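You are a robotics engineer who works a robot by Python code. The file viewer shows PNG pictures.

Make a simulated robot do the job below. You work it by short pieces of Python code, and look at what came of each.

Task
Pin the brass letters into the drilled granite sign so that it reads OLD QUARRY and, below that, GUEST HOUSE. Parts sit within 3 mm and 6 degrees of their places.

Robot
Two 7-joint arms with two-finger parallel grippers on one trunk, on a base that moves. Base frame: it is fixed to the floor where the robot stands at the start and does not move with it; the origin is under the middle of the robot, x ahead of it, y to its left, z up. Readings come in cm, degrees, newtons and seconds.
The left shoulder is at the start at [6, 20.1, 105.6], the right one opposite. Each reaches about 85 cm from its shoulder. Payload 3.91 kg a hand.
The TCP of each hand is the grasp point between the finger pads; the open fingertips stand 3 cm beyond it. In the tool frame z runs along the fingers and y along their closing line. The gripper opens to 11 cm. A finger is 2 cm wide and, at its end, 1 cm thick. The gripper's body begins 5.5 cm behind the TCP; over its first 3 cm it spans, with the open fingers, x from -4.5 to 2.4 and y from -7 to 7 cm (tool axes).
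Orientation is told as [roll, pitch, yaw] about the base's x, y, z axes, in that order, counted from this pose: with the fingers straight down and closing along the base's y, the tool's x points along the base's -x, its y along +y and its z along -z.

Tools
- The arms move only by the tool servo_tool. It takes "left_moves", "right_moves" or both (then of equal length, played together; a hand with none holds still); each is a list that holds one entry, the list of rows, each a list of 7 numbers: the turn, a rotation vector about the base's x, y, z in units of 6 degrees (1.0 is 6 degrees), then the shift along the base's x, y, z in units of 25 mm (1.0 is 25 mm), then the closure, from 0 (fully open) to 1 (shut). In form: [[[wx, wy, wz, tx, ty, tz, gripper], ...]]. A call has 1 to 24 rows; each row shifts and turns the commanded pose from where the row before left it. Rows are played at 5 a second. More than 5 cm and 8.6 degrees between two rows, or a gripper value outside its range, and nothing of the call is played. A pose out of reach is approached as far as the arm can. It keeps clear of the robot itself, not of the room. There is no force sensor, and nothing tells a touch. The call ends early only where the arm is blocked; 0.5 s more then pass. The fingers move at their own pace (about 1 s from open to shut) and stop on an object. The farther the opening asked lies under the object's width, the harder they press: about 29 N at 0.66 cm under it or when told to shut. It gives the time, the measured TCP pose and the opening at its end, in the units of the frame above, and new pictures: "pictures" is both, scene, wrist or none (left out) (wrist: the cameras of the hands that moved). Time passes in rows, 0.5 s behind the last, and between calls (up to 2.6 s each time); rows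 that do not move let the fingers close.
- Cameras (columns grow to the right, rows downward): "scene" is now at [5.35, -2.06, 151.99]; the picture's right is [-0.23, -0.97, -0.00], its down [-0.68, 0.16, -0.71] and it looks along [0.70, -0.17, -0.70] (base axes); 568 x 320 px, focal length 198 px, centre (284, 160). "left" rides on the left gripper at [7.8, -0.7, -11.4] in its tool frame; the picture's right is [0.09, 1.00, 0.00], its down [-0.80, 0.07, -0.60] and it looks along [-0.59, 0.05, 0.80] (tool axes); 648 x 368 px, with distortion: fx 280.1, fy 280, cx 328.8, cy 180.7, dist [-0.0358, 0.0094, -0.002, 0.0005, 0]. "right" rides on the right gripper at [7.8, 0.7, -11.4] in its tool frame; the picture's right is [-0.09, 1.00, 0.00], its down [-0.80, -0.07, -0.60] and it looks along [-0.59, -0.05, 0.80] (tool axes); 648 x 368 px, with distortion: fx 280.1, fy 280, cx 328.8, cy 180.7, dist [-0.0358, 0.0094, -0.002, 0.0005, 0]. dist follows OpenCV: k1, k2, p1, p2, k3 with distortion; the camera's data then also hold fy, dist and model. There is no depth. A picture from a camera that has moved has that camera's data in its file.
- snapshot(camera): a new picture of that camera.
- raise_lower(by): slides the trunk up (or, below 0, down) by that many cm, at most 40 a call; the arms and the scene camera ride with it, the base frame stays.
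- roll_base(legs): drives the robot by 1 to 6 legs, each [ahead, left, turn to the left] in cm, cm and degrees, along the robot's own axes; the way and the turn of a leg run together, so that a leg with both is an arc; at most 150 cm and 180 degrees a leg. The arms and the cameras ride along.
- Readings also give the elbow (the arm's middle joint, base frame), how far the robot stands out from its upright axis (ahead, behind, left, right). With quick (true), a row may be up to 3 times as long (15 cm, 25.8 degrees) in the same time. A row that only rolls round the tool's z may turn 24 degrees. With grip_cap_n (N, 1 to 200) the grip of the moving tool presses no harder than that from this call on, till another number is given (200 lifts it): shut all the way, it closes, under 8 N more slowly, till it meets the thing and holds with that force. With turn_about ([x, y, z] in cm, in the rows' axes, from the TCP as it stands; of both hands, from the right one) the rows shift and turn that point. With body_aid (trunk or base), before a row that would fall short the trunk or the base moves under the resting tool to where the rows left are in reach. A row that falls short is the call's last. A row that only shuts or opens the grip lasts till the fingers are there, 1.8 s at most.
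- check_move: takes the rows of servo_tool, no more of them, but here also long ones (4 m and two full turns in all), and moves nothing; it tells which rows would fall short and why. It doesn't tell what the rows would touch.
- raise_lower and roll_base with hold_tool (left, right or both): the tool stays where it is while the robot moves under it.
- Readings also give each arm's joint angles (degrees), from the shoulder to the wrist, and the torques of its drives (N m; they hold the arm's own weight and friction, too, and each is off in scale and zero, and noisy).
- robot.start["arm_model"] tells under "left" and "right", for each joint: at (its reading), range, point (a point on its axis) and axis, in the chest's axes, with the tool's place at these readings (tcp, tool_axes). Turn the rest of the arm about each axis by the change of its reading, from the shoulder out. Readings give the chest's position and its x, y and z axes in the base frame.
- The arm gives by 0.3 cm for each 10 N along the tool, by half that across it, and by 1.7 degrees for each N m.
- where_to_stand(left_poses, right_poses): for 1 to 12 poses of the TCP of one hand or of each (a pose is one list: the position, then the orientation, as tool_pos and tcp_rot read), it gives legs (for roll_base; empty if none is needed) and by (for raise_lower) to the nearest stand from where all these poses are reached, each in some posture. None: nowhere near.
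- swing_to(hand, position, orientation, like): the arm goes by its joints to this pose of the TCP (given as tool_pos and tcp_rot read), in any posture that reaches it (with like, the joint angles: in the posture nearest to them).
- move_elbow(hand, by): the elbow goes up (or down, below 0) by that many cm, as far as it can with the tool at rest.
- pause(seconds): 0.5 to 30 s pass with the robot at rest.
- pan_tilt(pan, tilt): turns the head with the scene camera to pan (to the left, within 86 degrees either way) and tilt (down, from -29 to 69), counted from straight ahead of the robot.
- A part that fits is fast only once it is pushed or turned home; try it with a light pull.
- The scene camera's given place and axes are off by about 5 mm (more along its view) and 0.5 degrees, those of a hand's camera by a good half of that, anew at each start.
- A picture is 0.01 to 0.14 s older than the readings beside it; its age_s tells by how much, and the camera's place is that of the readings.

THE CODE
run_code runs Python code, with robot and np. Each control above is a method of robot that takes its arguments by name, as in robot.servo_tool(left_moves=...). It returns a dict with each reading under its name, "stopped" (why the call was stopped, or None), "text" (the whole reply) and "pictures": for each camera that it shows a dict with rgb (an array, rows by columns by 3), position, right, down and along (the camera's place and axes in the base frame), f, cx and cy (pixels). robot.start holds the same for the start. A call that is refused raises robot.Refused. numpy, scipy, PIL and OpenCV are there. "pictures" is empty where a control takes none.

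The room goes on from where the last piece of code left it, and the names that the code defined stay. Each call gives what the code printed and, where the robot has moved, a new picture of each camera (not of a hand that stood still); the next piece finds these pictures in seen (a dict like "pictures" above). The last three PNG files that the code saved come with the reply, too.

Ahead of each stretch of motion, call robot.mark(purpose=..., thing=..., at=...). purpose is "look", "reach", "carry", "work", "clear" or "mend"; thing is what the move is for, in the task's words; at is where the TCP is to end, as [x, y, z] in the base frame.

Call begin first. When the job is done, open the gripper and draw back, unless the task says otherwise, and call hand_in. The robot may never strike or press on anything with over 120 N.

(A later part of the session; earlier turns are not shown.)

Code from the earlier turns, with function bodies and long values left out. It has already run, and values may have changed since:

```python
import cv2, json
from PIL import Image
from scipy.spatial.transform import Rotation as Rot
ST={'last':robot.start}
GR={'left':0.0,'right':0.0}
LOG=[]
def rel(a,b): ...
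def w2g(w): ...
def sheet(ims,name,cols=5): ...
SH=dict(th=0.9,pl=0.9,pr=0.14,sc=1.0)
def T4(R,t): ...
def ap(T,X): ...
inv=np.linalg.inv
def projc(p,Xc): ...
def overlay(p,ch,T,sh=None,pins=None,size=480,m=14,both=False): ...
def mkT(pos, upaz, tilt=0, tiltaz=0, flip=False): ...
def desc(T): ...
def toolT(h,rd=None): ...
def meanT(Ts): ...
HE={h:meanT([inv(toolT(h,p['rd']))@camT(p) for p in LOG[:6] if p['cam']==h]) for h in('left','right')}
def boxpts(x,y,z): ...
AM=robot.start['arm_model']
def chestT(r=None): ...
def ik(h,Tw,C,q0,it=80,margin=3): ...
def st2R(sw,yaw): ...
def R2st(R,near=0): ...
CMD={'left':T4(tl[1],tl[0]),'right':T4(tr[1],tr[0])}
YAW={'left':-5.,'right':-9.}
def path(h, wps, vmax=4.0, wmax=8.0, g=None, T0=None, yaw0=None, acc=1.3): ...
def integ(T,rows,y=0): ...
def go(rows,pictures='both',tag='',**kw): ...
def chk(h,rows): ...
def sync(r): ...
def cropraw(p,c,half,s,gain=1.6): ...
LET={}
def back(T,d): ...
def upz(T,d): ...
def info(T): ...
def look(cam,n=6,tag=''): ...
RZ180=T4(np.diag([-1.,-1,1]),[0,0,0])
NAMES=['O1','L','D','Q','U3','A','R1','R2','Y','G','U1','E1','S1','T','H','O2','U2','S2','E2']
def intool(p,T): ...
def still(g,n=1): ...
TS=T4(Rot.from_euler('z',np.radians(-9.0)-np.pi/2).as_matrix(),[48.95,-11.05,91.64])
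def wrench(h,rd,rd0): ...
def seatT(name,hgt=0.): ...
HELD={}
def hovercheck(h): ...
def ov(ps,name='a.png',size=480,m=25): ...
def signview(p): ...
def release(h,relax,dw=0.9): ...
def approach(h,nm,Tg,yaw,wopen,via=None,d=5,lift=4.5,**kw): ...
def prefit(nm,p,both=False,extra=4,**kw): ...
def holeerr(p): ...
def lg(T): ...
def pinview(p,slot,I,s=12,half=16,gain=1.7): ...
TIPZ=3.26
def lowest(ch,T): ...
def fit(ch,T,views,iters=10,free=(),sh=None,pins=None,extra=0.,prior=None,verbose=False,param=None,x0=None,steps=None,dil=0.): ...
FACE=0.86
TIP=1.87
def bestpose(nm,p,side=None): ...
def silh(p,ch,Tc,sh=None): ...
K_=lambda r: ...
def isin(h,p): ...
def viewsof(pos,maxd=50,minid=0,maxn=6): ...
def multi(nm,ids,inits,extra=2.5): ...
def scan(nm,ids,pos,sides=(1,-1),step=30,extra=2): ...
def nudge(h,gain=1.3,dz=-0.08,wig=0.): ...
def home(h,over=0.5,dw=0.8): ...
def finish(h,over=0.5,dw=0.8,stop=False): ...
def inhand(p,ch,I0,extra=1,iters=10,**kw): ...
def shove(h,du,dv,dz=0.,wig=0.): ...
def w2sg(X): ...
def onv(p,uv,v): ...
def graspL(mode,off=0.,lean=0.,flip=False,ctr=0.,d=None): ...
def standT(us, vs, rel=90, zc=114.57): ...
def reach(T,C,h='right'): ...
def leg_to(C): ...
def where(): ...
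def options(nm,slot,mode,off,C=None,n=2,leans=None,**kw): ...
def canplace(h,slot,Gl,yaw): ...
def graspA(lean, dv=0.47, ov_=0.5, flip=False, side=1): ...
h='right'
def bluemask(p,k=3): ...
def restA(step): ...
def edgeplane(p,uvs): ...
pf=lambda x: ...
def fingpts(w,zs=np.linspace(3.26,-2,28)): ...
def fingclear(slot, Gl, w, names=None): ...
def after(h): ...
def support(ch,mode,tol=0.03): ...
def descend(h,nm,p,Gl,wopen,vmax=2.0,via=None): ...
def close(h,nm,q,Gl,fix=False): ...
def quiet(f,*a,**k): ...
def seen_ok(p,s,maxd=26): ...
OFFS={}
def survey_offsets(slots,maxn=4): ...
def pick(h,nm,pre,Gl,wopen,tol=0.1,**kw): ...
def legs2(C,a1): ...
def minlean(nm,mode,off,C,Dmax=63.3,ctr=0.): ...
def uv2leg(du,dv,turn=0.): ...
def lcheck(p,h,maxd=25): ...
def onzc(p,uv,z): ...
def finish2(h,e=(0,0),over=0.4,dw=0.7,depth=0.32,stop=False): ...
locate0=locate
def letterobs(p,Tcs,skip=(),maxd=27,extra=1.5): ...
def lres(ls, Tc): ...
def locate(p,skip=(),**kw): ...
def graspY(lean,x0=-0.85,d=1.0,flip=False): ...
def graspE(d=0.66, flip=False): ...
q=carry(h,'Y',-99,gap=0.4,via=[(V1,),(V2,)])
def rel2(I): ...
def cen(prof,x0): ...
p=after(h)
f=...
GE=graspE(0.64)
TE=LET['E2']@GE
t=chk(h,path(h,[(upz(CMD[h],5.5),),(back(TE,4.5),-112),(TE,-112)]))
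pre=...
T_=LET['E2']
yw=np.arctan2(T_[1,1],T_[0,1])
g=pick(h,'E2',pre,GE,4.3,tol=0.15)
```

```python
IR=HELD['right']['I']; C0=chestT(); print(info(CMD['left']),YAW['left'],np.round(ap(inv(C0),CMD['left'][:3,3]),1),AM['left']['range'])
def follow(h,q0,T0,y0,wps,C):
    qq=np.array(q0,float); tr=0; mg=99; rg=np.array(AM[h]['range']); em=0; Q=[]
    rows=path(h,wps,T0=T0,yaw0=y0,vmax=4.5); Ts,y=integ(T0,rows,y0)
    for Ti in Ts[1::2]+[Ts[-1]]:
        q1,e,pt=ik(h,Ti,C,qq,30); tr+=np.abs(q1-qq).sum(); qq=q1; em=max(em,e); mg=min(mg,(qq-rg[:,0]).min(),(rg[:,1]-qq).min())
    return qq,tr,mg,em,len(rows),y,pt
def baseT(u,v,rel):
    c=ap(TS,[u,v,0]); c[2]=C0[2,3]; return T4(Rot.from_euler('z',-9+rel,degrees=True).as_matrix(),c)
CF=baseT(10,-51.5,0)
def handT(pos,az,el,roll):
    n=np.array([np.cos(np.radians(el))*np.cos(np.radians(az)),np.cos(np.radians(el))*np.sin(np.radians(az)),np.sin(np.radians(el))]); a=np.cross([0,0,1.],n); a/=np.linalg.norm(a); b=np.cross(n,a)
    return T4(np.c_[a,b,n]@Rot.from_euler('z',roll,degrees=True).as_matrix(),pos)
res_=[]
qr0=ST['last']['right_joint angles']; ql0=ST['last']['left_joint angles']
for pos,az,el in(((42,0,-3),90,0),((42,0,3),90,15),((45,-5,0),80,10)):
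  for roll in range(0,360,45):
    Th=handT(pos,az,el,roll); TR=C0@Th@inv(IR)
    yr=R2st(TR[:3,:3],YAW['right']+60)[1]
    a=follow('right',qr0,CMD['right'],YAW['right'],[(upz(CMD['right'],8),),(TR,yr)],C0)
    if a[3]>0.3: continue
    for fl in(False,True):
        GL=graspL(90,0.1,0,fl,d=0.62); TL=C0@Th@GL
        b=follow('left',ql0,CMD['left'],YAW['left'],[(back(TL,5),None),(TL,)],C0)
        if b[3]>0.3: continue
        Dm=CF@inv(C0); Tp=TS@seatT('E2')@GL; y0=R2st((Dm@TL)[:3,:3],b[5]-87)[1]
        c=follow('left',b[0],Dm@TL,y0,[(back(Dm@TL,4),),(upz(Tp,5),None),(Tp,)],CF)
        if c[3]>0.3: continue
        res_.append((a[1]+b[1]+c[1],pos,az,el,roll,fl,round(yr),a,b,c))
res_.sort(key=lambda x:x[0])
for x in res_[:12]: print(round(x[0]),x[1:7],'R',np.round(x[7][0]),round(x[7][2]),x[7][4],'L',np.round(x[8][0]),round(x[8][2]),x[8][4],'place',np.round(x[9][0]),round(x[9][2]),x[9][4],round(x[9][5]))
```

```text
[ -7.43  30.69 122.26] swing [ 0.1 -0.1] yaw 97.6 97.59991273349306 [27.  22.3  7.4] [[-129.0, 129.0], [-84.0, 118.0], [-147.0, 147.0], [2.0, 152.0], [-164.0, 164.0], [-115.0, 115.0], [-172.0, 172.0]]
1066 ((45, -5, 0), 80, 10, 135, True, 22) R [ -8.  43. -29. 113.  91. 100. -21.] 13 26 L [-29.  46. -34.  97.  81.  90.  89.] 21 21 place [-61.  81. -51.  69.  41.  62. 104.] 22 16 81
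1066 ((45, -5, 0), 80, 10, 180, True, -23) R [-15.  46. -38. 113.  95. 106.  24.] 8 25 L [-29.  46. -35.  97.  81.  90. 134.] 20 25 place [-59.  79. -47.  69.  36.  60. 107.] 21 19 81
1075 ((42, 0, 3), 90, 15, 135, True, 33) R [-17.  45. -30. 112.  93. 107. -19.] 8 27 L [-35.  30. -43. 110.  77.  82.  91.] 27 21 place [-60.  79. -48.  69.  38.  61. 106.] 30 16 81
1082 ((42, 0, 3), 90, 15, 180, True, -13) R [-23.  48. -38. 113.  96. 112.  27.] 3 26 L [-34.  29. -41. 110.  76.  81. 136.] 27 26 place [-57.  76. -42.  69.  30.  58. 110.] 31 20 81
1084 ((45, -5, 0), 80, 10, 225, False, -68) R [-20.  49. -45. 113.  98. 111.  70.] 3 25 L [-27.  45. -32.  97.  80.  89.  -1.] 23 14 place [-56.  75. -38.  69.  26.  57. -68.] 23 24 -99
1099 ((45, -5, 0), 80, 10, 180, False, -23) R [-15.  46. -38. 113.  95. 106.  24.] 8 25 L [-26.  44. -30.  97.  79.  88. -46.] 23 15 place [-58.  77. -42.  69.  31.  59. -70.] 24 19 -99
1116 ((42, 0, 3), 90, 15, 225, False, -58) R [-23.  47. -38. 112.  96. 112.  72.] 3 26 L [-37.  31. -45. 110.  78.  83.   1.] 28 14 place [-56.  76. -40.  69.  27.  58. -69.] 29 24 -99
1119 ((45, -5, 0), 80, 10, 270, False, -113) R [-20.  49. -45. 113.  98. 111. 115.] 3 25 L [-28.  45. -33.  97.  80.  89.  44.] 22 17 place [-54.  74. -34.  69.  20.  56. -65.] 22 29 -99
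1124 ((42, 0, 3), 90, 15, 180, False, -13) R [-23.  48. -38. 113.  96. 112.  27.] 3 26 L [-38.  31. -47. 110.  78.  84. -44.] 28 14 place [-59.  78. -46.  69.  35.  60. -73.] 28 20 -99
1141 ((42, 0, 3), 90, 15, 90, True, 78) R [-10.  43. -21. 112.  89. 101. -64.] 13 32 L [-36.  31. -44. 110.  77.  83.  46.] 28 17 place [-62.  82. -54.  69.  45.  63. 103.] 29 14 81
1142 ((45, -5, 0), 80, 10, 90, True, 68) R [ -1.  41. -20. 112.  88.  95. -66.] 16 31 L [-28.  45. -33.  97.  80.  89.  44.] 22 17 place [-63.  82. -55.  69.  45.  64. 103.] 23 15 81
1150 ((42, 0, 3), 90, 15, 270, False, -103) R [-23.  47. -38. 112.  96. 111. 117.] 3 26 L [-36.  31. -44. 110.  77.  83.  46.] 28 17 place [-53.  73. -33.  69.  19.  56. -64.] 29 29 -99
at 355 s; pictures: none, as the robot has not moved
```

```python
Th=handT((44,-4,0),74,5,170); TR=C0@Th@inv(IR); GL=graspL(90,0.1,0,False,d=0.62); TL=C0@Th@GL
yr=R2st(TR[:3,:3],-30)[1]; wr=[(upz(CMD['right'],8),),(TR,yr)]; wl=[(back(TL,5.5),None,w2g(6.2))]
a=follow('right',qr0,CMD['right'],YAW['right'],wr,C0); b=follow('left',ql0,CMD['left'],YAW['left'],wl,C0); print(np.round(a[0]),a[1:6],np.round(b[0]),b[1:6])
rr=path('right',wr); rl=path('left',wl,vmax=2.5,wmax=5.5); print(len(rr),len(rl))
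rl=still(GR['left'],max(0,len(rr)-len(rl)))+rl
def sub(h,rows):
    Ts,_=integ(CMD[h],rows); ii=np.unique(np.linspace(0,len(rows)-1,min(24,len(rows))).round().astype(int)); P=[CMD[h]]+[Ts[i] for i in ii]
    return [[[float(x) for x in list(rel(a[:3,:3],b[:3,:3])/6)+list((b[:3,3]-a[:3,3])/2.5)+[rows[i][6]]] for a,b,i in zip(P,P[1:],ii)]]
print(robot.check_move(left_moves=sub('left',rl),right_moves=sub('right',rr))['text'])
Ts,_=integ(CMD['right'],rr); body=np.array([[x,y,z] for x,z in((-4.5,-5.5),(2.4,-5.5),(10,-11),(-4.5,-12),(0,4)) for y in(-7,7)])
print([round(float(ap(T,body)[:,2].min()),1) for T in Ts]); print(info(TR),info(TL))
```

```text
[-20.  40. -40. 121.  98.  98.  12.] (np.float64(489.8712389937805), np.float64(15.13844931181741), np.float64(0.018443300907119577), 25, np.float64(-18.617746035661185)) [-17.  47. -30.  90.  73. 102. -57.] (np.float64(422.78869388299097), np.float64(13.411273874701251), np.float64(0.01913129129343804), 15, np.float64(51.71234833860868))
28 21
every row is in reach
[87.9, 90.1, 93.6, 95.1, 95.4, 95.6, 95.9, 96.3, 96.7, 97.2, 97.8, 98.5, 99.2, 100.0, 100.9, 101.9, 103.0, 104.2, 105.4, 106.3, 106.8, 107.4, 108.0, 108.7, 108.7, 108.3, 107.9, 107.8]
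[ 24.86  39.96 114.51] swing [45.4 83.7] yaw -18.6 [ 19.52  42.9  115.01] swing [-40.3 -74.8] yaw 51.7
at 355 s; pictures: scene
```

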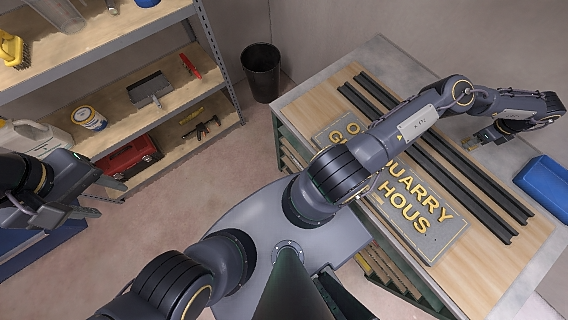

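```python
robot.mark(purpose='carry',thing='brass letter E',at=[float(x) for x in np.round(TR[:3,3],1)])
r=go({'right':rr,'left':rl},tag='handover0'); print(r['stands out'],r['left_elbow'],r['right_elbow'])
pr_=look('right',6,'handR'); I,f=inhand(pr_,'E',IR,extra=1.5); d=inv(IR)@I; print('in right hand',np.round(d[:3,3],2),np.round(Rot.from_matrix(d[:3,:3]).as_rotvec(degrees=True),1),f['cost']); pr_['fit']=f
pl_=look('left',8,'handL'); LET['E2']=toolT('right')@I; prefit('E2',pl_); d=inv(toolT('right')@I)@LET['E2']; print('left sees it off by',np.round(d[:3,3],2),np.round(Rot.from_matrix(d[:3,:3]).as_rotvec(degrees=True),1))
ov([pr_,pl_],size=440)
```

```text
right cmd [ 24.86  39.96 114.51] read-cmd [-0.19  0.2   0.03] [ 0.1 -0.  -0.2] w 3.24 q [-17.0, 38.2, -36.5, 121.6, 96.5, 95.2, 11.7] t 362.8
left cmd [ 14.69  45.49 115.49] read-cmd [-0.28 -0.13 -0.14] [0.1 0.  0.1] w 6.19 q [-15.4, 45.3, -26.9, 91.2, 71.2, 99.5, -57.1] t 362.8
[57.7, 28.7, 28.9, 31.7] [-7.16, 33.01, 139.54] [37.14, 19.62, 141.87]
in right hand [ 0.01 -0.15 -0.26] [ 1.8  0.4 -0.2] [4.08]
E2 pos [ 22.36  41.78 115.05] upaz 93.6 tilt 83.8 toward 151 [3.62]
left sees it off by [ 0.2  -0.12 -0.38] [-0.7  0.3  0.6]
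at 363 s; pictures: scene, right, left, a.png
```

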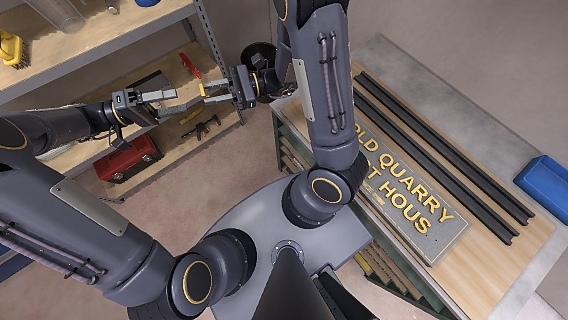

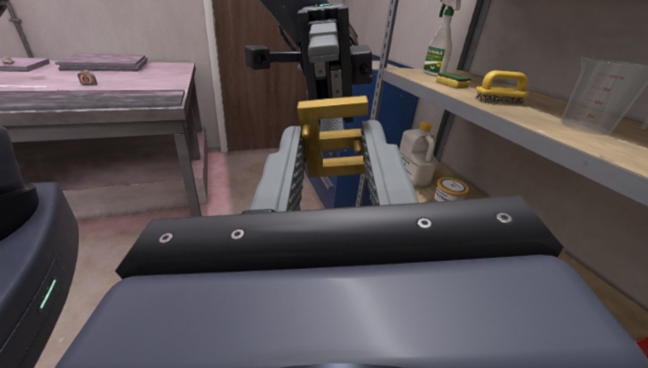

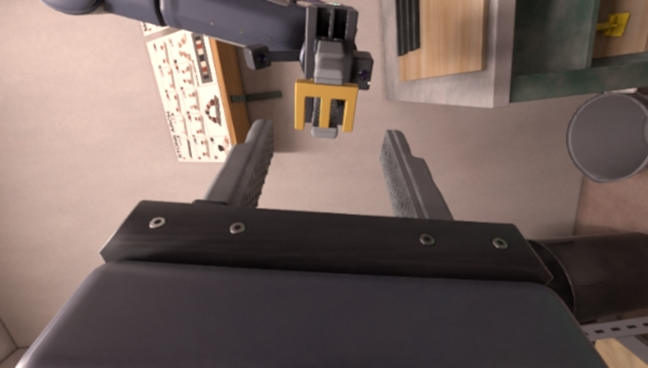

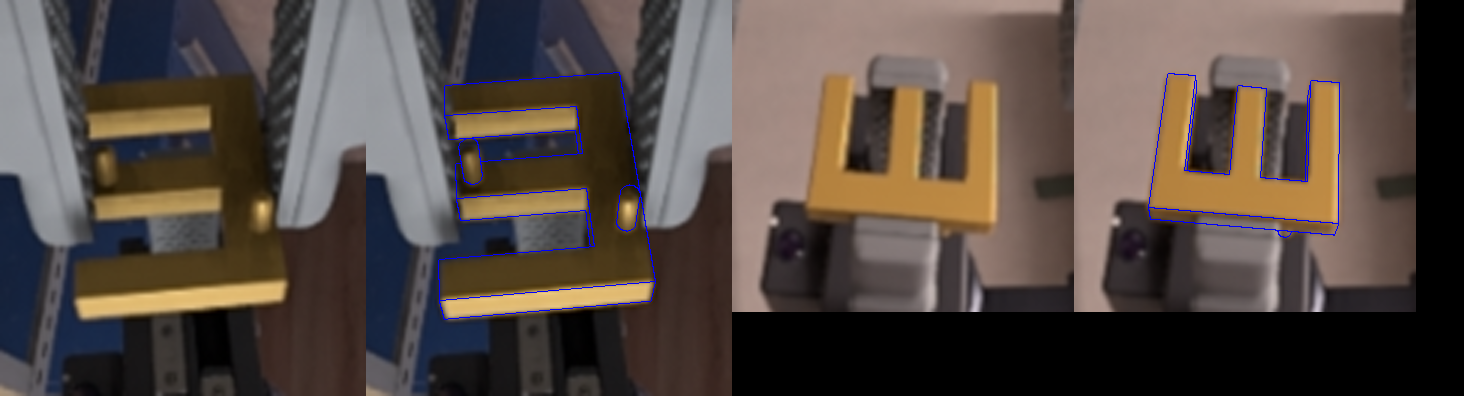

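```python
def legs_via(Cs):
    x,y,hd=ST['last']['robot x, y, heading']; o=[]; off=chestT()[:2,3]-[x,y]
    for C in Cs:
        h1=np.degrees(np.arctan2(C[1,0],C[0,0])); th=(h1-hd+180)%360-180; a=np.radians(hd); t=np.radians(th)
        d=np.array([[np.cos(a),np.sin(a)],[-np.sin(a),np.cos(a)]])@(C[:2,3]-[x,y]); V=np.eye(2) if abs(t)<1e-3 else np.array([[np.sin(t),np.cos(t)-1],[1-np.cos(t),np.sin(t)]])/t
        l=np.linalg.solve(V,d); o.append([round(float(l[0]),2),round(float(l[1]),2),round(float(th),2)]); x,y,hd=C[0,3],C[1,3],h1
    return o
LG=legs_via([baseT(-2,-52.5,72),baseT(11,-51.5,0)]); print(LG)
robot.mark(purpose='carry',thing='brass letter E',at=[float(x) for x in np.round((baseT(11,-51.5,0)@inv(C0)@TR)[:3,3],1)])
r=robot.roll_base(legs=LG); print(r['stopped'],r['t']); 
YAW['left']-=87; YAW['right']-=87; sync(r); where(); print(info(CMD['left']),info(CMD['right']),YAW)
pl_=look('left',8,'handL2'); LET['E2']=toolT('right')@IR; prefit('E2',pl_); d=inv(toolT('right')@IR)@LET['E2']; print('left sees it off by',np.round(d[:3,3],2),np.round(Rot.from_matrix(d[:3,:3]).as_rotvec(degrees=True),1))
ov([pl_],size=500)
```

```text
[[-3.86, 10.53, -14.9], [-7.3, -11.87, -72.0]]
None 367.4
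base [-3.74, -13.86, -8.8] axis [[ 10.6 -51.6 114.7]] right shoulder [[ 30.7 -45.7 114.7]]
[ 42.15 -17.04 115.32] swing [-76.8  35.9] yaw -35.2 [ 37.48 -27.46 114.35] swing [ 86.  -40.9] yaw -105.5 {'left': np.float64(-35.210446004129864), 'right': np.float64(-105.5132777084113)}
E2 pos [ 38.92 -24.95 115.04] upaz 9.3 tilt 83.3 toward 65 [2.26]
left sees it off by [ 0.15 -0.45 -0.55] [1.6 0.4 0.5]
at 367 s; pictures: scene, right, left, a.png
```

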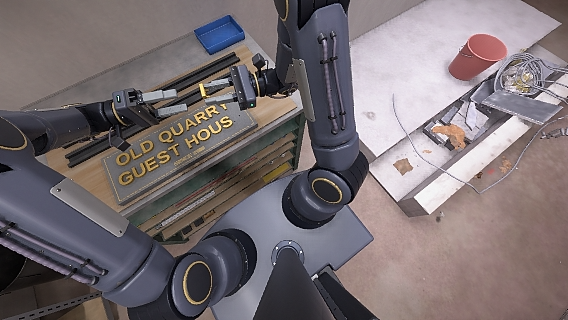

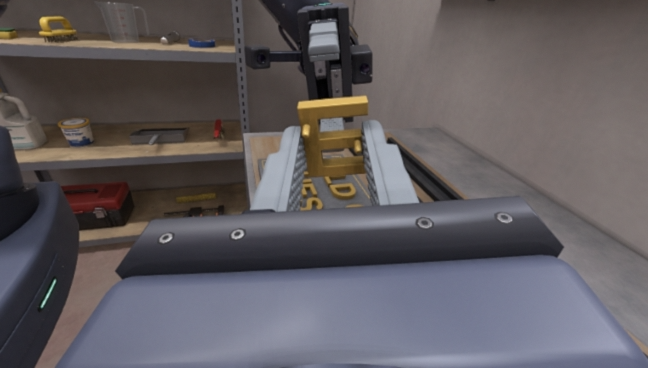

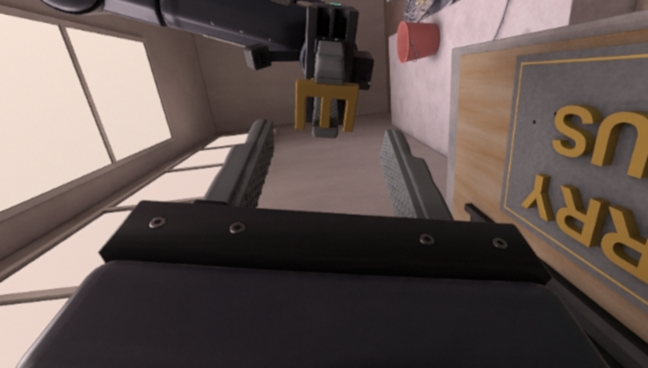

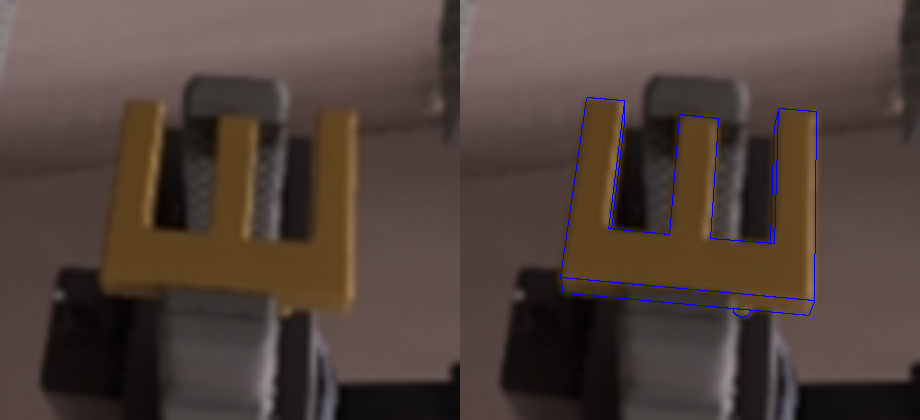

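```python
h='left'
def maskother(p,TE):
    # the right hand's fingers hide part of the letter's sides
    TRt=TE@inv(IR); m=np.zeros(p['occ'].shape,np.uint8); Wc=inv(p['Tw'])
    for s in(1,-1):
        b=boxpts((-1.1,1.1),(s*1.67,s*2.7),(TIPZ,1.0)); X=ap(Wc@TRt,b)
        if X[:,2].mean()<ap(Wc,TE[:3,3])[2]+0.6: cv2.fillConvexPoly(m,cv2.convexHull(np.round(projc(p,X)).astype(np.int32))[:,0],1)
    return m>0
Is=[]
for pp in(LOG[[x['id'] for x in LOG if x.get('tag')=='handL'][-1]],pl_):
    T0=pp['Tw']@inv(HE[h])@intool(pl_,LET['E2']); v=dict(pp,occ=pp['occ']|maskother(pp,T0)); f=fit('E',T0,[v],14,extra=1,free=('dil',)); Is.append(intool(pp,f['T'])); print(np.round((GL@Is[-1])[:3,3],2),np.round(Rot.from_matrix((GL@Is[-1])[:3,:3]).as_rotvec(degrees=True),1),f['cost'],round(f['dil'],3))
Ik=inv(toolT('left'))@toolT('right')@IR; print('by joints',np.round((GL@Ik)[:3,3],2),np.round(Rot.from_matrix((GL@Ik)[:3,:3]).as_rotvec(degrees=True),1))
Im=meanT(Is); Im[:3,:3]=meanT(Is+[Ik,Ik])[:3,:3]; LET['E2']=pl_['Tw']@inv(HE[h])@Im
robot.mark(purpose='reach',thing='brass letter E',at=[float(x) for x in np.round((LET['E2']@GL)[:3,3],1)])
d_=descend(h,'E2',pl_,GL,5.3,vmax=1.6)
if d_ is not None:
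    v=dict(d_,occ=d_['occ']|maskother(d_,d_['fit']['T'])); f=fit('E',d_['fit']['T'],[v],12,extra=0.7,free=('dil',)); d_['I']=intool(d_,f['T']); d_['fit']=f; e=GL@d_['I']
    print('masked',np.round(e[:3,3],2),np.round(Rot.from_matrix(e[:3,:3]).as_rotvec(degrees=True),1),f['cost']); pr_=look('right',6,'handR2')
    sheet([overlay(d_,'E',f['T'],size=500,both=True,m=25),cropraw(pr_,(335,120),50,5,1.4)],'a.png',2)
```

```text
[ 0.39 -0.29 -6.01] [0.9 1.7 0.3] [3.4] -0.006
[ 0.34 -0.26 -5.91] [1.8 0.7 0.2] [2.16] -0.0
by joints [ 0.25  0.03 -5.34] [-0.2  0.2  0. ]
grasp [ 39.93 -22.59 115.14] swing [-75.8  36.4] yaw -35.6
left cmd [ 39.93 -22.59 115.14] read-cmd [ 0.03 -0.04  0.16] [-0.4 -0.   0.1] w 5.31 q [-20.8, 45.7, -23.5, 94.1, 74.6, 92.4, -56.8] t 369.1
off plan [-0.01  0.11 -0.04] [-0.5 -0.3  0.7] [2.22] tip corners [[-1.09, -0.09, -0.57], [0.91, -0.11, -0.58]]
masked [-0.03  0.11  0.02] [-0.7  0.3  0.6] [2.17]
at 369 s; pictures: scene, left, a.png
```

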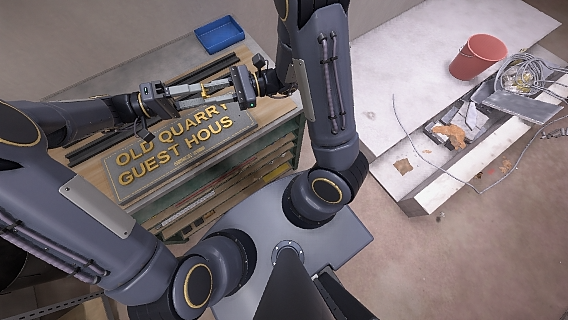

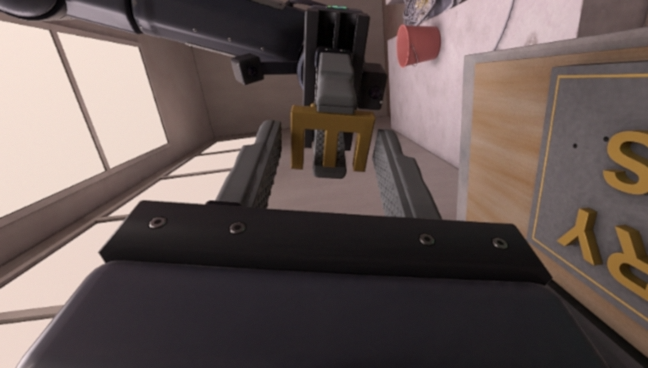

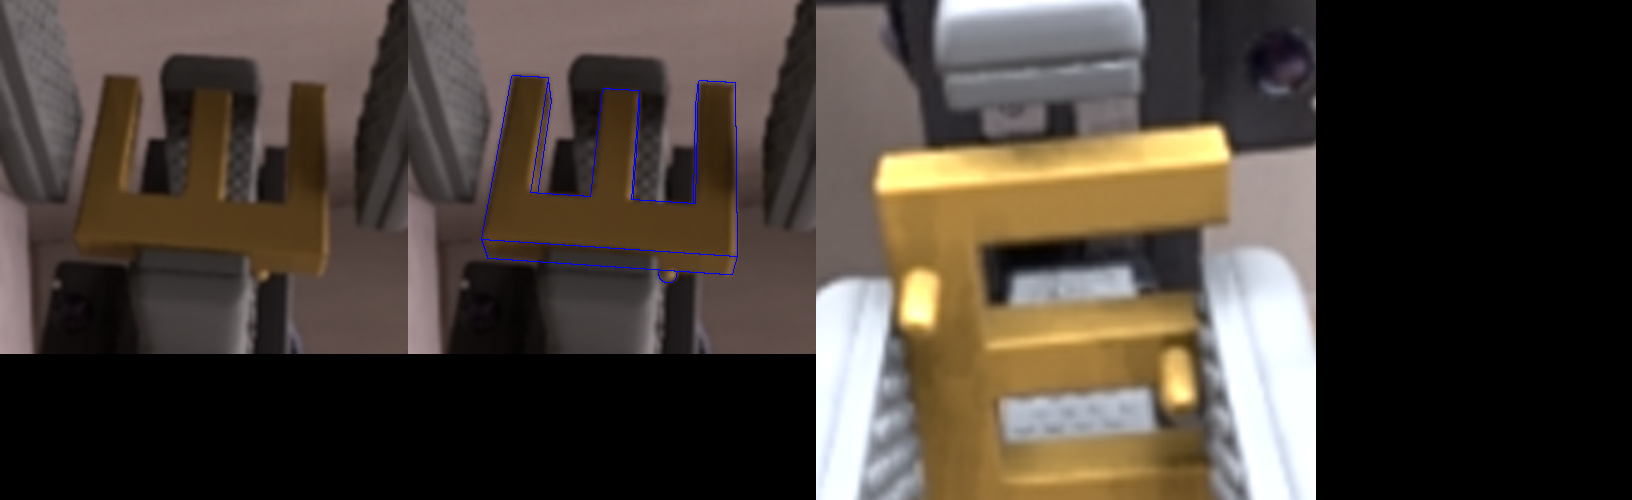

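```python
g=close(h,'E2',d_,GL,fix=True); print(wrench('left',g['rd'],d_['rd']),ST['last']['right_width']); ov([g],size=500)
```

```text
left cmd [ 39.94 -22.56 115.  ] read-cmd [0.1  0.12 0.23] [-0.2  0.5 -0.1] w 4.43 q [-20.7, 45.8, -23.5, 94.0, 74.4, 92.4, -56.4] t 370.7
in hand off plan [ 0.09 -0.02 -0.16] [-0.5 -0.7  0.2] [2.5] tip corners [[-1.2, 0.03, -0.45], [0.8, 0.03, -0.47]]
(array([-1.7, -0.6, -0.7]), array([-0.01, -0.1 ,  0.19])) 3.24
at 371 s; pictures: scene, left, a.png
```

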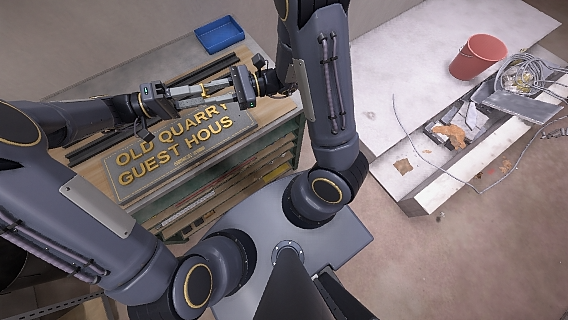

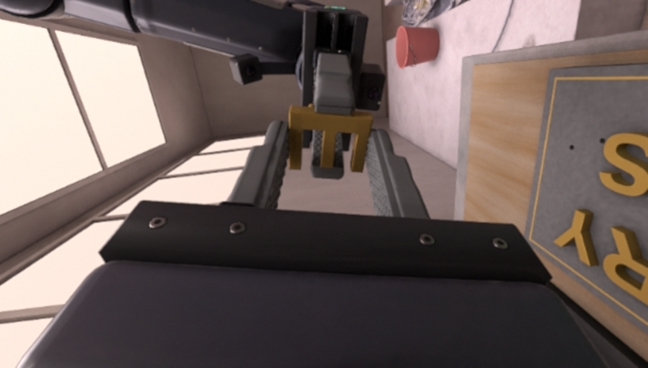

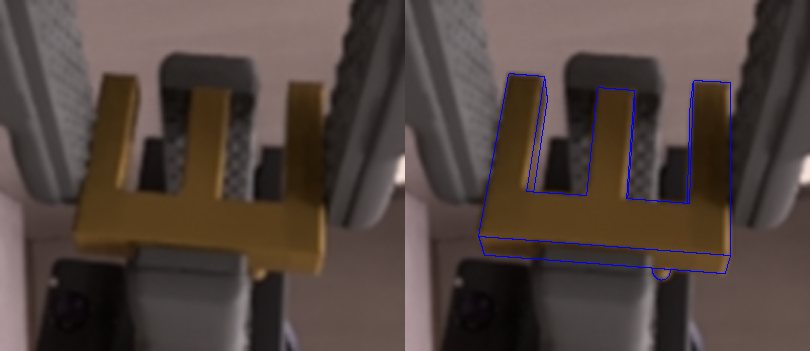

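```python
H=HELD['left']; H['I']=meanT([H['I'],inv(GL)@T4(np.eye(3),[0.02,0,-0.05])]); H['slot']='E2'; HELD.pop('right',None)
C=chestT(); sw,y=R2st(CMD['right'][:3,:3],YAW['right']); Tpark=T4(st2R(sw*0.35,y+25),ap(C,[36,-36,4]))
Thv=TS@seatT('E2',TIP-FACE+0.5)@inv(H['I']); print(info(Tpark),info(Thv))
rr=path('right',[(back(CMD['right'],6),None,w2g(6)),(Tpark,y+25)],g=w2g(6)); rl=still(1.0,5)+path('left',[(upz(Thv,3),-99),(Thv,-99)]); rr=rr+still(w2g(6),len(rl)-len(rr)); print(len(rr),len(rl))
t=robot.check_move(left_moves=sub('left',rl),right_moves=sub('right',rr))['text']; print(t)
A_,_=integ(CMD['left'],rl); B_,_=integ(CMD['right'],rr); hand=np.array([[x,y,z] for x,z in((-4.5,-5.5),(2.4,-5.5),(10,-11),(-4.5,-12),(0,-20)) for y in(-7,0,7)]+[[x,y,z] for x in(-2,2) for y in(-4,0,4) for z in(4.5,0)])
print([round(float(np.linalg.norm(ap(a,hand)[:,None]-ap(b,hand)[None],axis=2).min()),1) for a,b in zip(A_,B_)]); print([round(float(ap(a,hand)[:,2].min()),1) for a in A_])
if 'fall short' not in t:
    robot.mark(purpose='clear',thing='brass letter E',at=[float(x) for x in np.round(Tpark[:3,3],1)])
    r=go({'right':still(w2g(6))},pictures='none')
    robot.mark(purpose='carry',thing='brass letter E',at=[float(x) for x in np.round(Thv[:3,3]-[0,0,1.5],1)])
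    r=go({'left':rl,'right':rr},tag='hoverE2'); q=hovercheck('left'); ov([q],size=500); print(q.get('lres'),holeerr(q),len(q['bs']),np.round(np.sqrt(np.diag(q['hcov'])),3)); sheet(pinview(q,'E2',H['I']),'b.png',4)
```

```text
[ 26.15 -54.68 118.62] swing [ 30.1 -14.3] yaw -80.5 [ 42.57 -32.4   96.56] swing [ 0.3 -0.3] yaw -99.1
22 22
every row is in reach
[3.2, 2.7, 3.8, 5.6, 7.7, 9.7, 11.5, 13.1, 15.0, 17.1, 19.2, 20.8, 21.6, 21.6, 20.5, 19.6, 19.0, 18.2, 17.0, 16.4, 17.1, 17.4]
[107.6, 107.6, 107.6, 107.6, 107.6, 107.4, 107.2, 106.9, 106.1, 104.7, 103.4, 102.3, 101.2, 100.1, 99.2, 98.3, 97.4, 96.6, 95.8, 94.8, 92.9, 92.0]
right cmd [ 37.48 -27.46 114.35] read-cmd [-0.14  0.    0.4 ] [0.1 0.1 0. ] w 5.97 q [-17.1, 37.7, -36.6, 121.9, 96.4, 95.0, 12.1] t 372.4
left cmd [ 42.57 -32.4   96.56] read-cmd [-0.1   0.14  0.26] [0.2 0.2 0.1] w 4.43 q [-57.5, 73.1, -41.4, 70.5, 27.1, 59.6, -69.4] t 377.8
right cmd [ 26.15 -54.68 118.62] read-cmd [-0.1  -0.1   0.35] [ 0.2 -0.1  0.1] w 5.97 q [-29.4, 4.3, -66.6, 96.5, 19.3, 82.5, 29.8] t 377.8
holes 0 0.116 | moved in hand [0.01 0.02 0.02] [-0.6 -0.1 -0.4] [2.38]
I [-0.17  0.    2.73] [-0.9 -0.4 -0.3]
E2 tips-holes [[-0.09, -0.03, 0.73], [-0.08, -0.05, 0.7]] rot [-0.8  0.1 -0.3] above seat 1.718
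sign pos [ 48.79 -11.12  91.55] upaz -9.0 tilt 0.1 toward -26
Traceback (most recent call last):
  File "code169", line 12, in <module>
    r=go({'left':rl,'right':rr},tag='hoverE2'); q=hovercheck('left'); ov([q],size=500); print(q.get('lres'),holeerr(q),len(q['bs']),np.round(np.sqrt(np.diag(q['hcov'])),3)); sheet(pinview(q,'E2',H['I']),'b.png',4)
                                                                                                            ~~~~~~~^^^
  File "code42", line 30, in holeerr
    ks=sorted(p['hs']); e=projc(p,ap(p['Tcs'],np.c_[HXY[ks],np.zeros(len(ks))]))-np.array([p['hs'][k][:2] for k in ks])
                          ~~~~~~~~~~~~~~~~~~~~~~~~~~~~~~~~~~~~~~~~~~~~~~~~~~~~~~^~~~~~~~~~~~~~~~~~~~~~~~~~~~~~~~~~~~~~~
ValueError: operands could not be broadcast together with shapes (0,2) (0,)
at 378 s; pictures: scene, right, left, a.png
```

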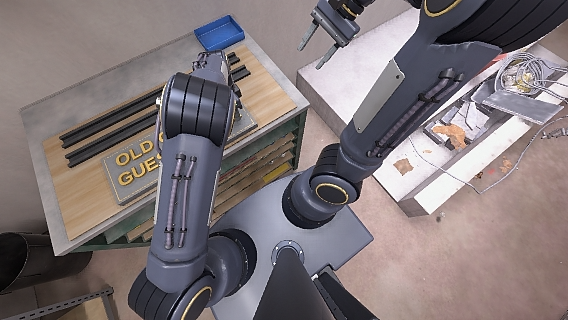

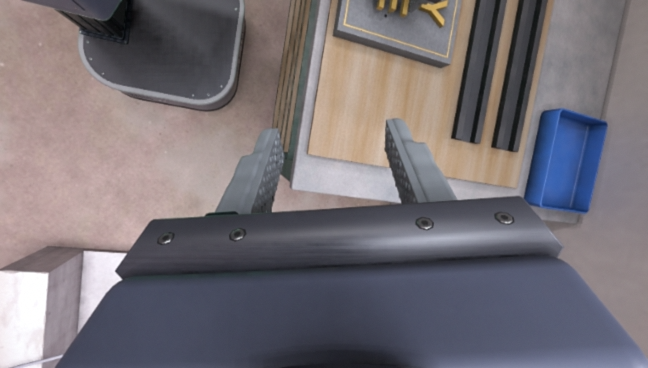

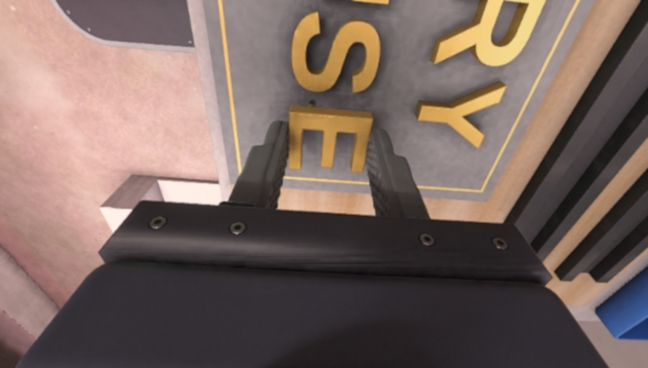

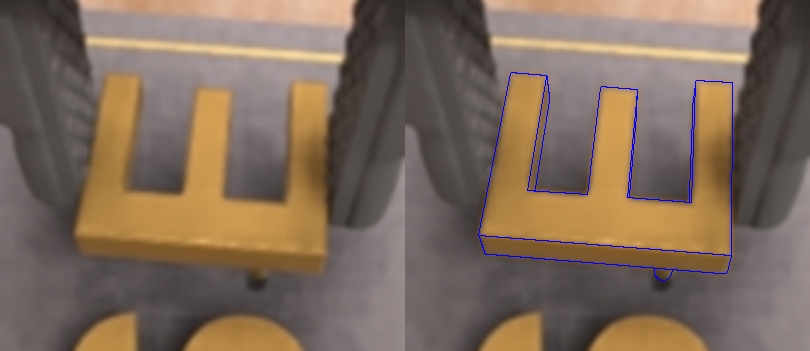

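```python
print(q.get('lres'),len(q['bs']),np.round(np.sqrt(np.diag(q['hcov'])),3)); sheet(pinview(q,'E2',H['I']),'b.png',4)
```

```text
{'S2': [-0.0, 0.01], 'R2': [-0.0, 0.0], 'Y': [0.03, 0.0]} 35 [0.034 0.029 0.017 0.001 0.002 0.001]
at 378 s; pictures: b.png
```

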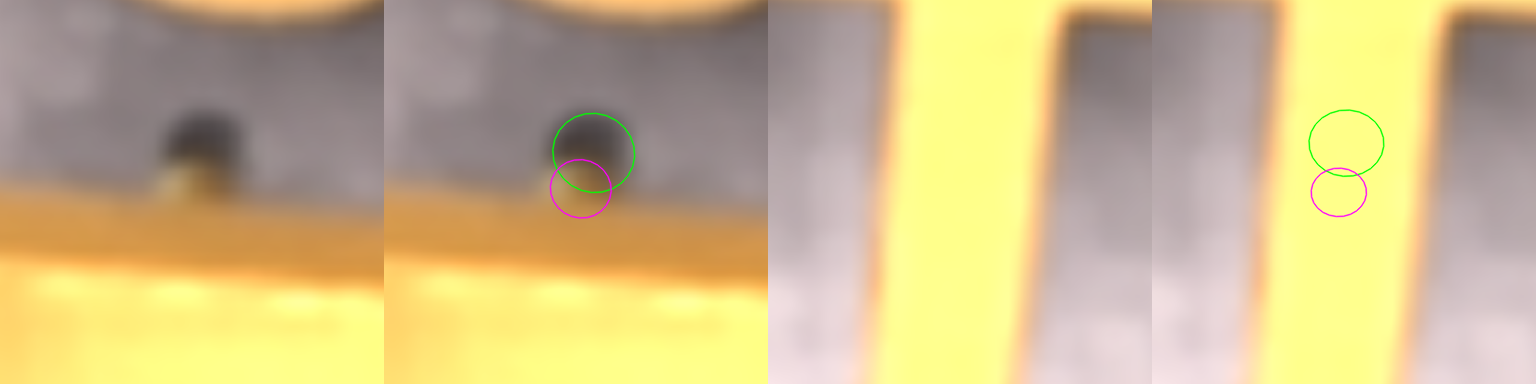

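```python
h='left'; ok=finish2(h,(0,-0.015),over=0.35,dw=1.0); print(ok)
if ok: p=after(h)
```

```text
left cmd [ 42.52 -32.47  95.53] read-cmd [-0.05 -0.08  0.23] [0.  0.4 0.2] w 4.43 q [-57.9, 74.4, -42.2, 71.2, 29.1, 57.8, -69.9] t 379.7
holes 0 0.144 | moved in hand [ 0.008 -0.001 -0.011] [ 0.4 -0.3  0.1] cost [2.48]
E2 tips-holes [[0.07, -0.04, -0.32], [0.07, -0.03, -0.31]] rot [-0.2 -0.2  0.2] above seat 0.695
E2 tips-holes [[0.09, -0.03, -0.34], [0.09, -0.02, -0.32]] rot [ 0.2 -0.5  0.3] above seat 0.683
force [-3.2  2.3  1.4] tcp [22.206 -2.961  4.284]
left cmd [ 42.52 -32.47  94.49] read-cmd [-0.11  0.11  0.56] [0.  0.5 0.2] w 4.43 q [-57.5, 75.0, -41.7, 71.2, 29.2, 57.1, -70.0] t 380.8
holes 0 0.112 | moved in hand [ 0.005 -0.001 -0.005] [ 0.3 -0.3  0. ] cost [2.48]
E2 tips-holes [[0.03, -0.07, -1.06], [0.02, -0.06, -1.05]] rot [-0.3 -0.2  0.2] above seat -0.046
E2 tips-holes [[0.04, -0.06, -1.07], [0.04, -0.05, -1.05]] rot [ 0.  -0.5  0.2] above seat -0.051
force [0.7 0.7 8.4] tcp [22.16  -2.983  3.543]
left cmd [ 42.52 -32.47  94.86] read-cmd [-0.05  0.04  0.31] [-0.3  0.1  0.2] w 5.42 q [-57.7, 74.6, -41.6, 71.9, 29.2, 56.4, -70.1] t 381.9
True
placed E2 [ 0.007 -0.049 -0.03 ] [-0.1 -0.   0. ] [2.39] 0.85
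at 382 s; pictures: scene, left, a.png
```

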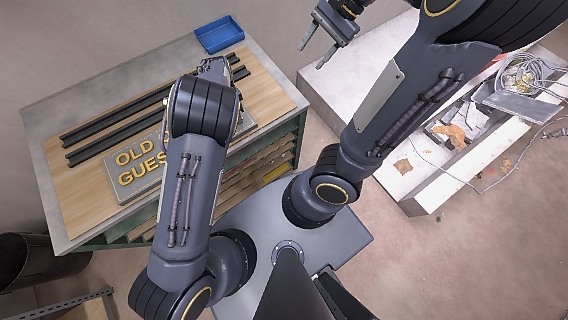

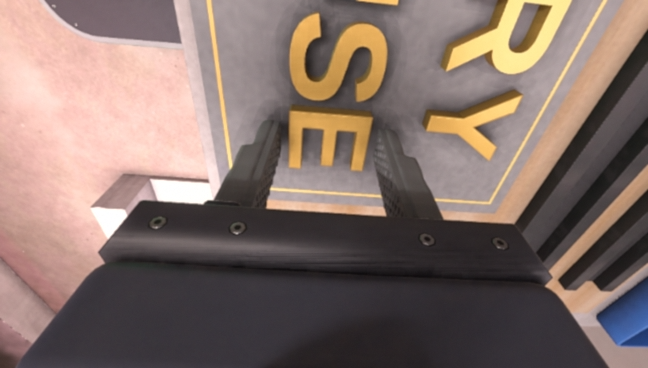

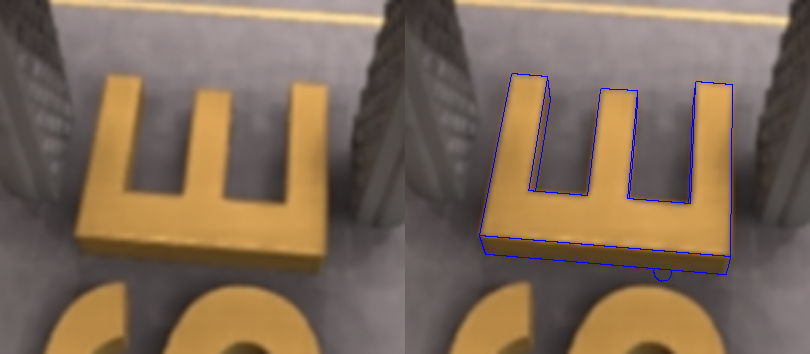

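```python
OFFS['E2']=np.array([0.0,-.04])
Rt=st2R(-14*TS[:2,0]*-1,-9); print(Rt[:,2])
Tf=T4(Rt,[0,0,0]); cam=ap(Tf@inv(HE[h])@np.eye(4),[0,0,0]) if False else ap(Tf@HE[h],[0,0,0]); Tf[:3,3]=ap(TS,[0,-18.5,36])-cam; print(info(Tf),w2sg(Tf[:3,3]))
Tcs=inv(Tf@HE[h])@TS; print(np.round(projc(p,ap(Tcs,np.array([[-24,-5.5,.9],[24.5,-5.5,.9],[-24,7.2,.9],[23,7.2,.9],[0,7.2,.9]])))))
rl=path(h,[(upz(CMD[h],5),),(Tf,-9,0.0)]); rr=still(0.0,len(rl)); t=chk(h,rl); print(len(rl),t)
if t.startswith('every') and Rt[0,2]>0:
    robot.mark(purpose='clear',thing='brass letter E',at=[float(x) for x in np.round(Tf[:3,3],1)])
    r=go({'left':rl,'right':rr},tag='final'); pf_=look('left',12,'final')
    Image.fromarray(cv2.resize(np.clip(pf_['rgb'][:200,80:580]*1.1,0,255).astype(np.uint8)[::-1,::-1],None,fx=3.8,fy=3.8,interpolation=cv2.INTER_CUBIC)).save('a.png')
```

```text
[ 0.23895821 -0.03775149 -0.97029573]
[ 40.85  -9.14 118.35] swing [ -2.2 -13.8] yaw -9.0 [[ -0.6  -8.2 118.3]]
[[524.  38.]
 [113.  -2.]
 [475. 121.]
 [166.  95.]
 [321. 107.]]
16 every row is in reach
left cmd [ 40.85  -9.14 118.35] read-cmd [-0.12  0.06  0.35] [-0.  -0.1  0.2] w 10.99 q [-84.6, 46.2, -91.0, 101.8, 29.8, 64.1, -12.0] t 385.6
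right cmd [ 26.15 -54.68 118.62] read-cmd [-0.09 -0.08  0.36] [0.1 0.1 0.2] w 10.96 q [-29.1, 4.8, -66.6, 96.3, 19.6, 82.6, 29.6] t 385.6
at 386 s; pictures: scene, right, left, a.png
```

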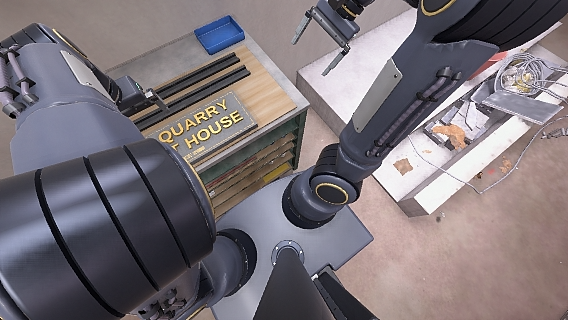

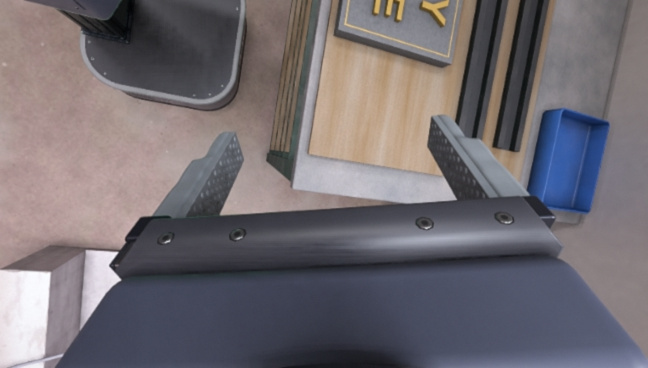

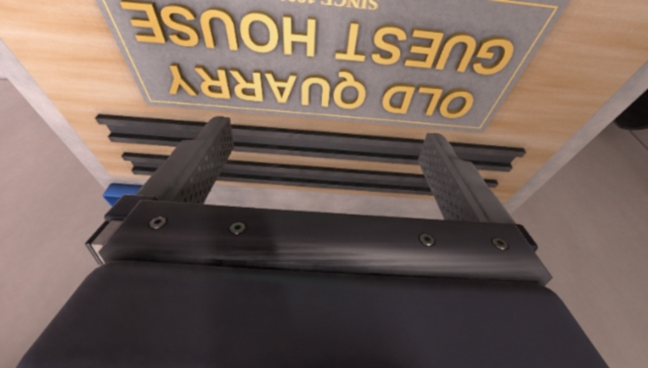

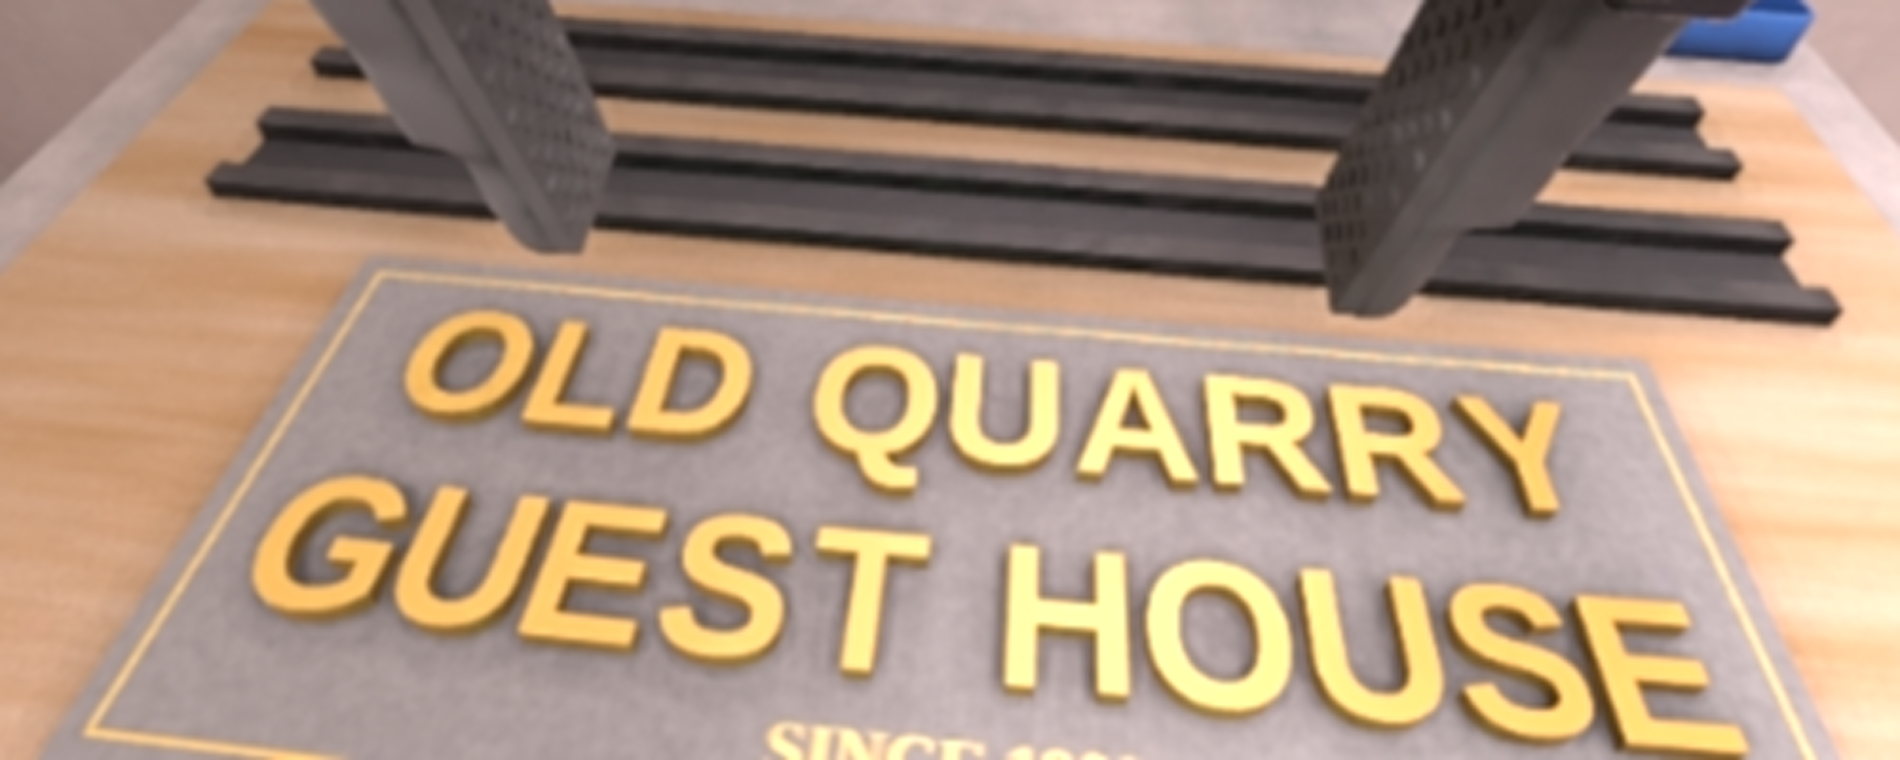

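```python
Tc=locate0(pf_); print(len(pf_['bs']),round(pf_['hrms'],2),desc(pf_['Tw']@Tc))
ms={n:silh(pf_,n[0],Tc@seatT(n),dict(SH,pl=0.01)) for n in NAMES}; R_=[]
for s in NAMES:
    oth=np.zeros_like(ms[s])
    for n in NAMES:
        if n!=s: oth|=ms[n]
    v=dict(pf_,Tw=inv(Tc),occ=pf_['occ']|((cv2.dilate(oth,K_(3))>0)&~(ms[s]>0))); out=[]
    for B in([np.eye(4),RZ180] if s[0]=='S' else [np.eye(4)]):
        f=fit(s[0],seatT(s)@B,[v],10,extra=1,free=('dil',),sh=dict(SH,pl=0.01),param=lambda x:seatT(s)@T4(Rot.from_euler('z',x[2]).as_matrix(),[x[0],x[1],0])@B,x0=np.zeros(3),steps=[1,1,.5]); out.append(f)
    f=out[0]; R_.append(f['x']); print(s,'off mm',np.round(f['x'][:2]*10,1),'deg %.1f'%np.degrees(f['x'][2]),[float(o['cost'][0]) for o in out])
R_=np.array(R_); print('max mm',np.round(np.linalg.norm(R_[:,:2],axis=1).max()*10,1),'max deg',np.round(np.degrees(abs(R_[:,2]).max()),1))
```

```text
30 0.13 pos [ 48.88 -11.    91.47] upaz -9.0 tilt 0.0 toward -21
O1 off mm [-0.1  1.4] deg -0.6 [2.99]
L off mm [0.5 0.7] deg 0.2 [3.33]
D off mm [0.6 1.7] deg 0.2 [3.54]
Q off mm [-0.2  0.9] deg 0.5 [4.2]
U3 off mm [-0.2  1.3] deg 0.4 [5.14]
A off mm [0.7 0.8] deg -0.1 [5.85]
R1 off mm [0.1 1.3] deg -0.0 [4.74]
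R2 off mm [-0.   1.4] deg -0.0 [4.29]
Y off mm [0.2 1. ] deg -0.2 [4.01]
G off mm [0.2 1.7] deg -0.3 [3.11]
U1 off mm [0.4 1.8] deg -0.0 [3.0]
E1 off mm [0.6 1.7] deg -0.1 [3.36]
S1 off mm [0.1 1.8] deg 0.1 [3.48, 9.42]
T off mm [0.4 1.5] deg 0.4 [4.49]
H off mm [-0.2  1.6] deg 0.3 [5.79]
O2 off mm [-0.1  1. ] deg -0.5 [4.52]
U2 off mm [0.4 1.7] deg -0.1 [3.88]
S2 off mm [-0.1  1.4] deg -0.1 [4.18, 10.64]
E2 off mm [-0.3  0.8] deg 0.2 [4.19]
max mm 1.9 max deg 0.6
at 386 s; pictures: none, as the robot has not moved
```

Request:
hand_in()

```text
Handed in.
```

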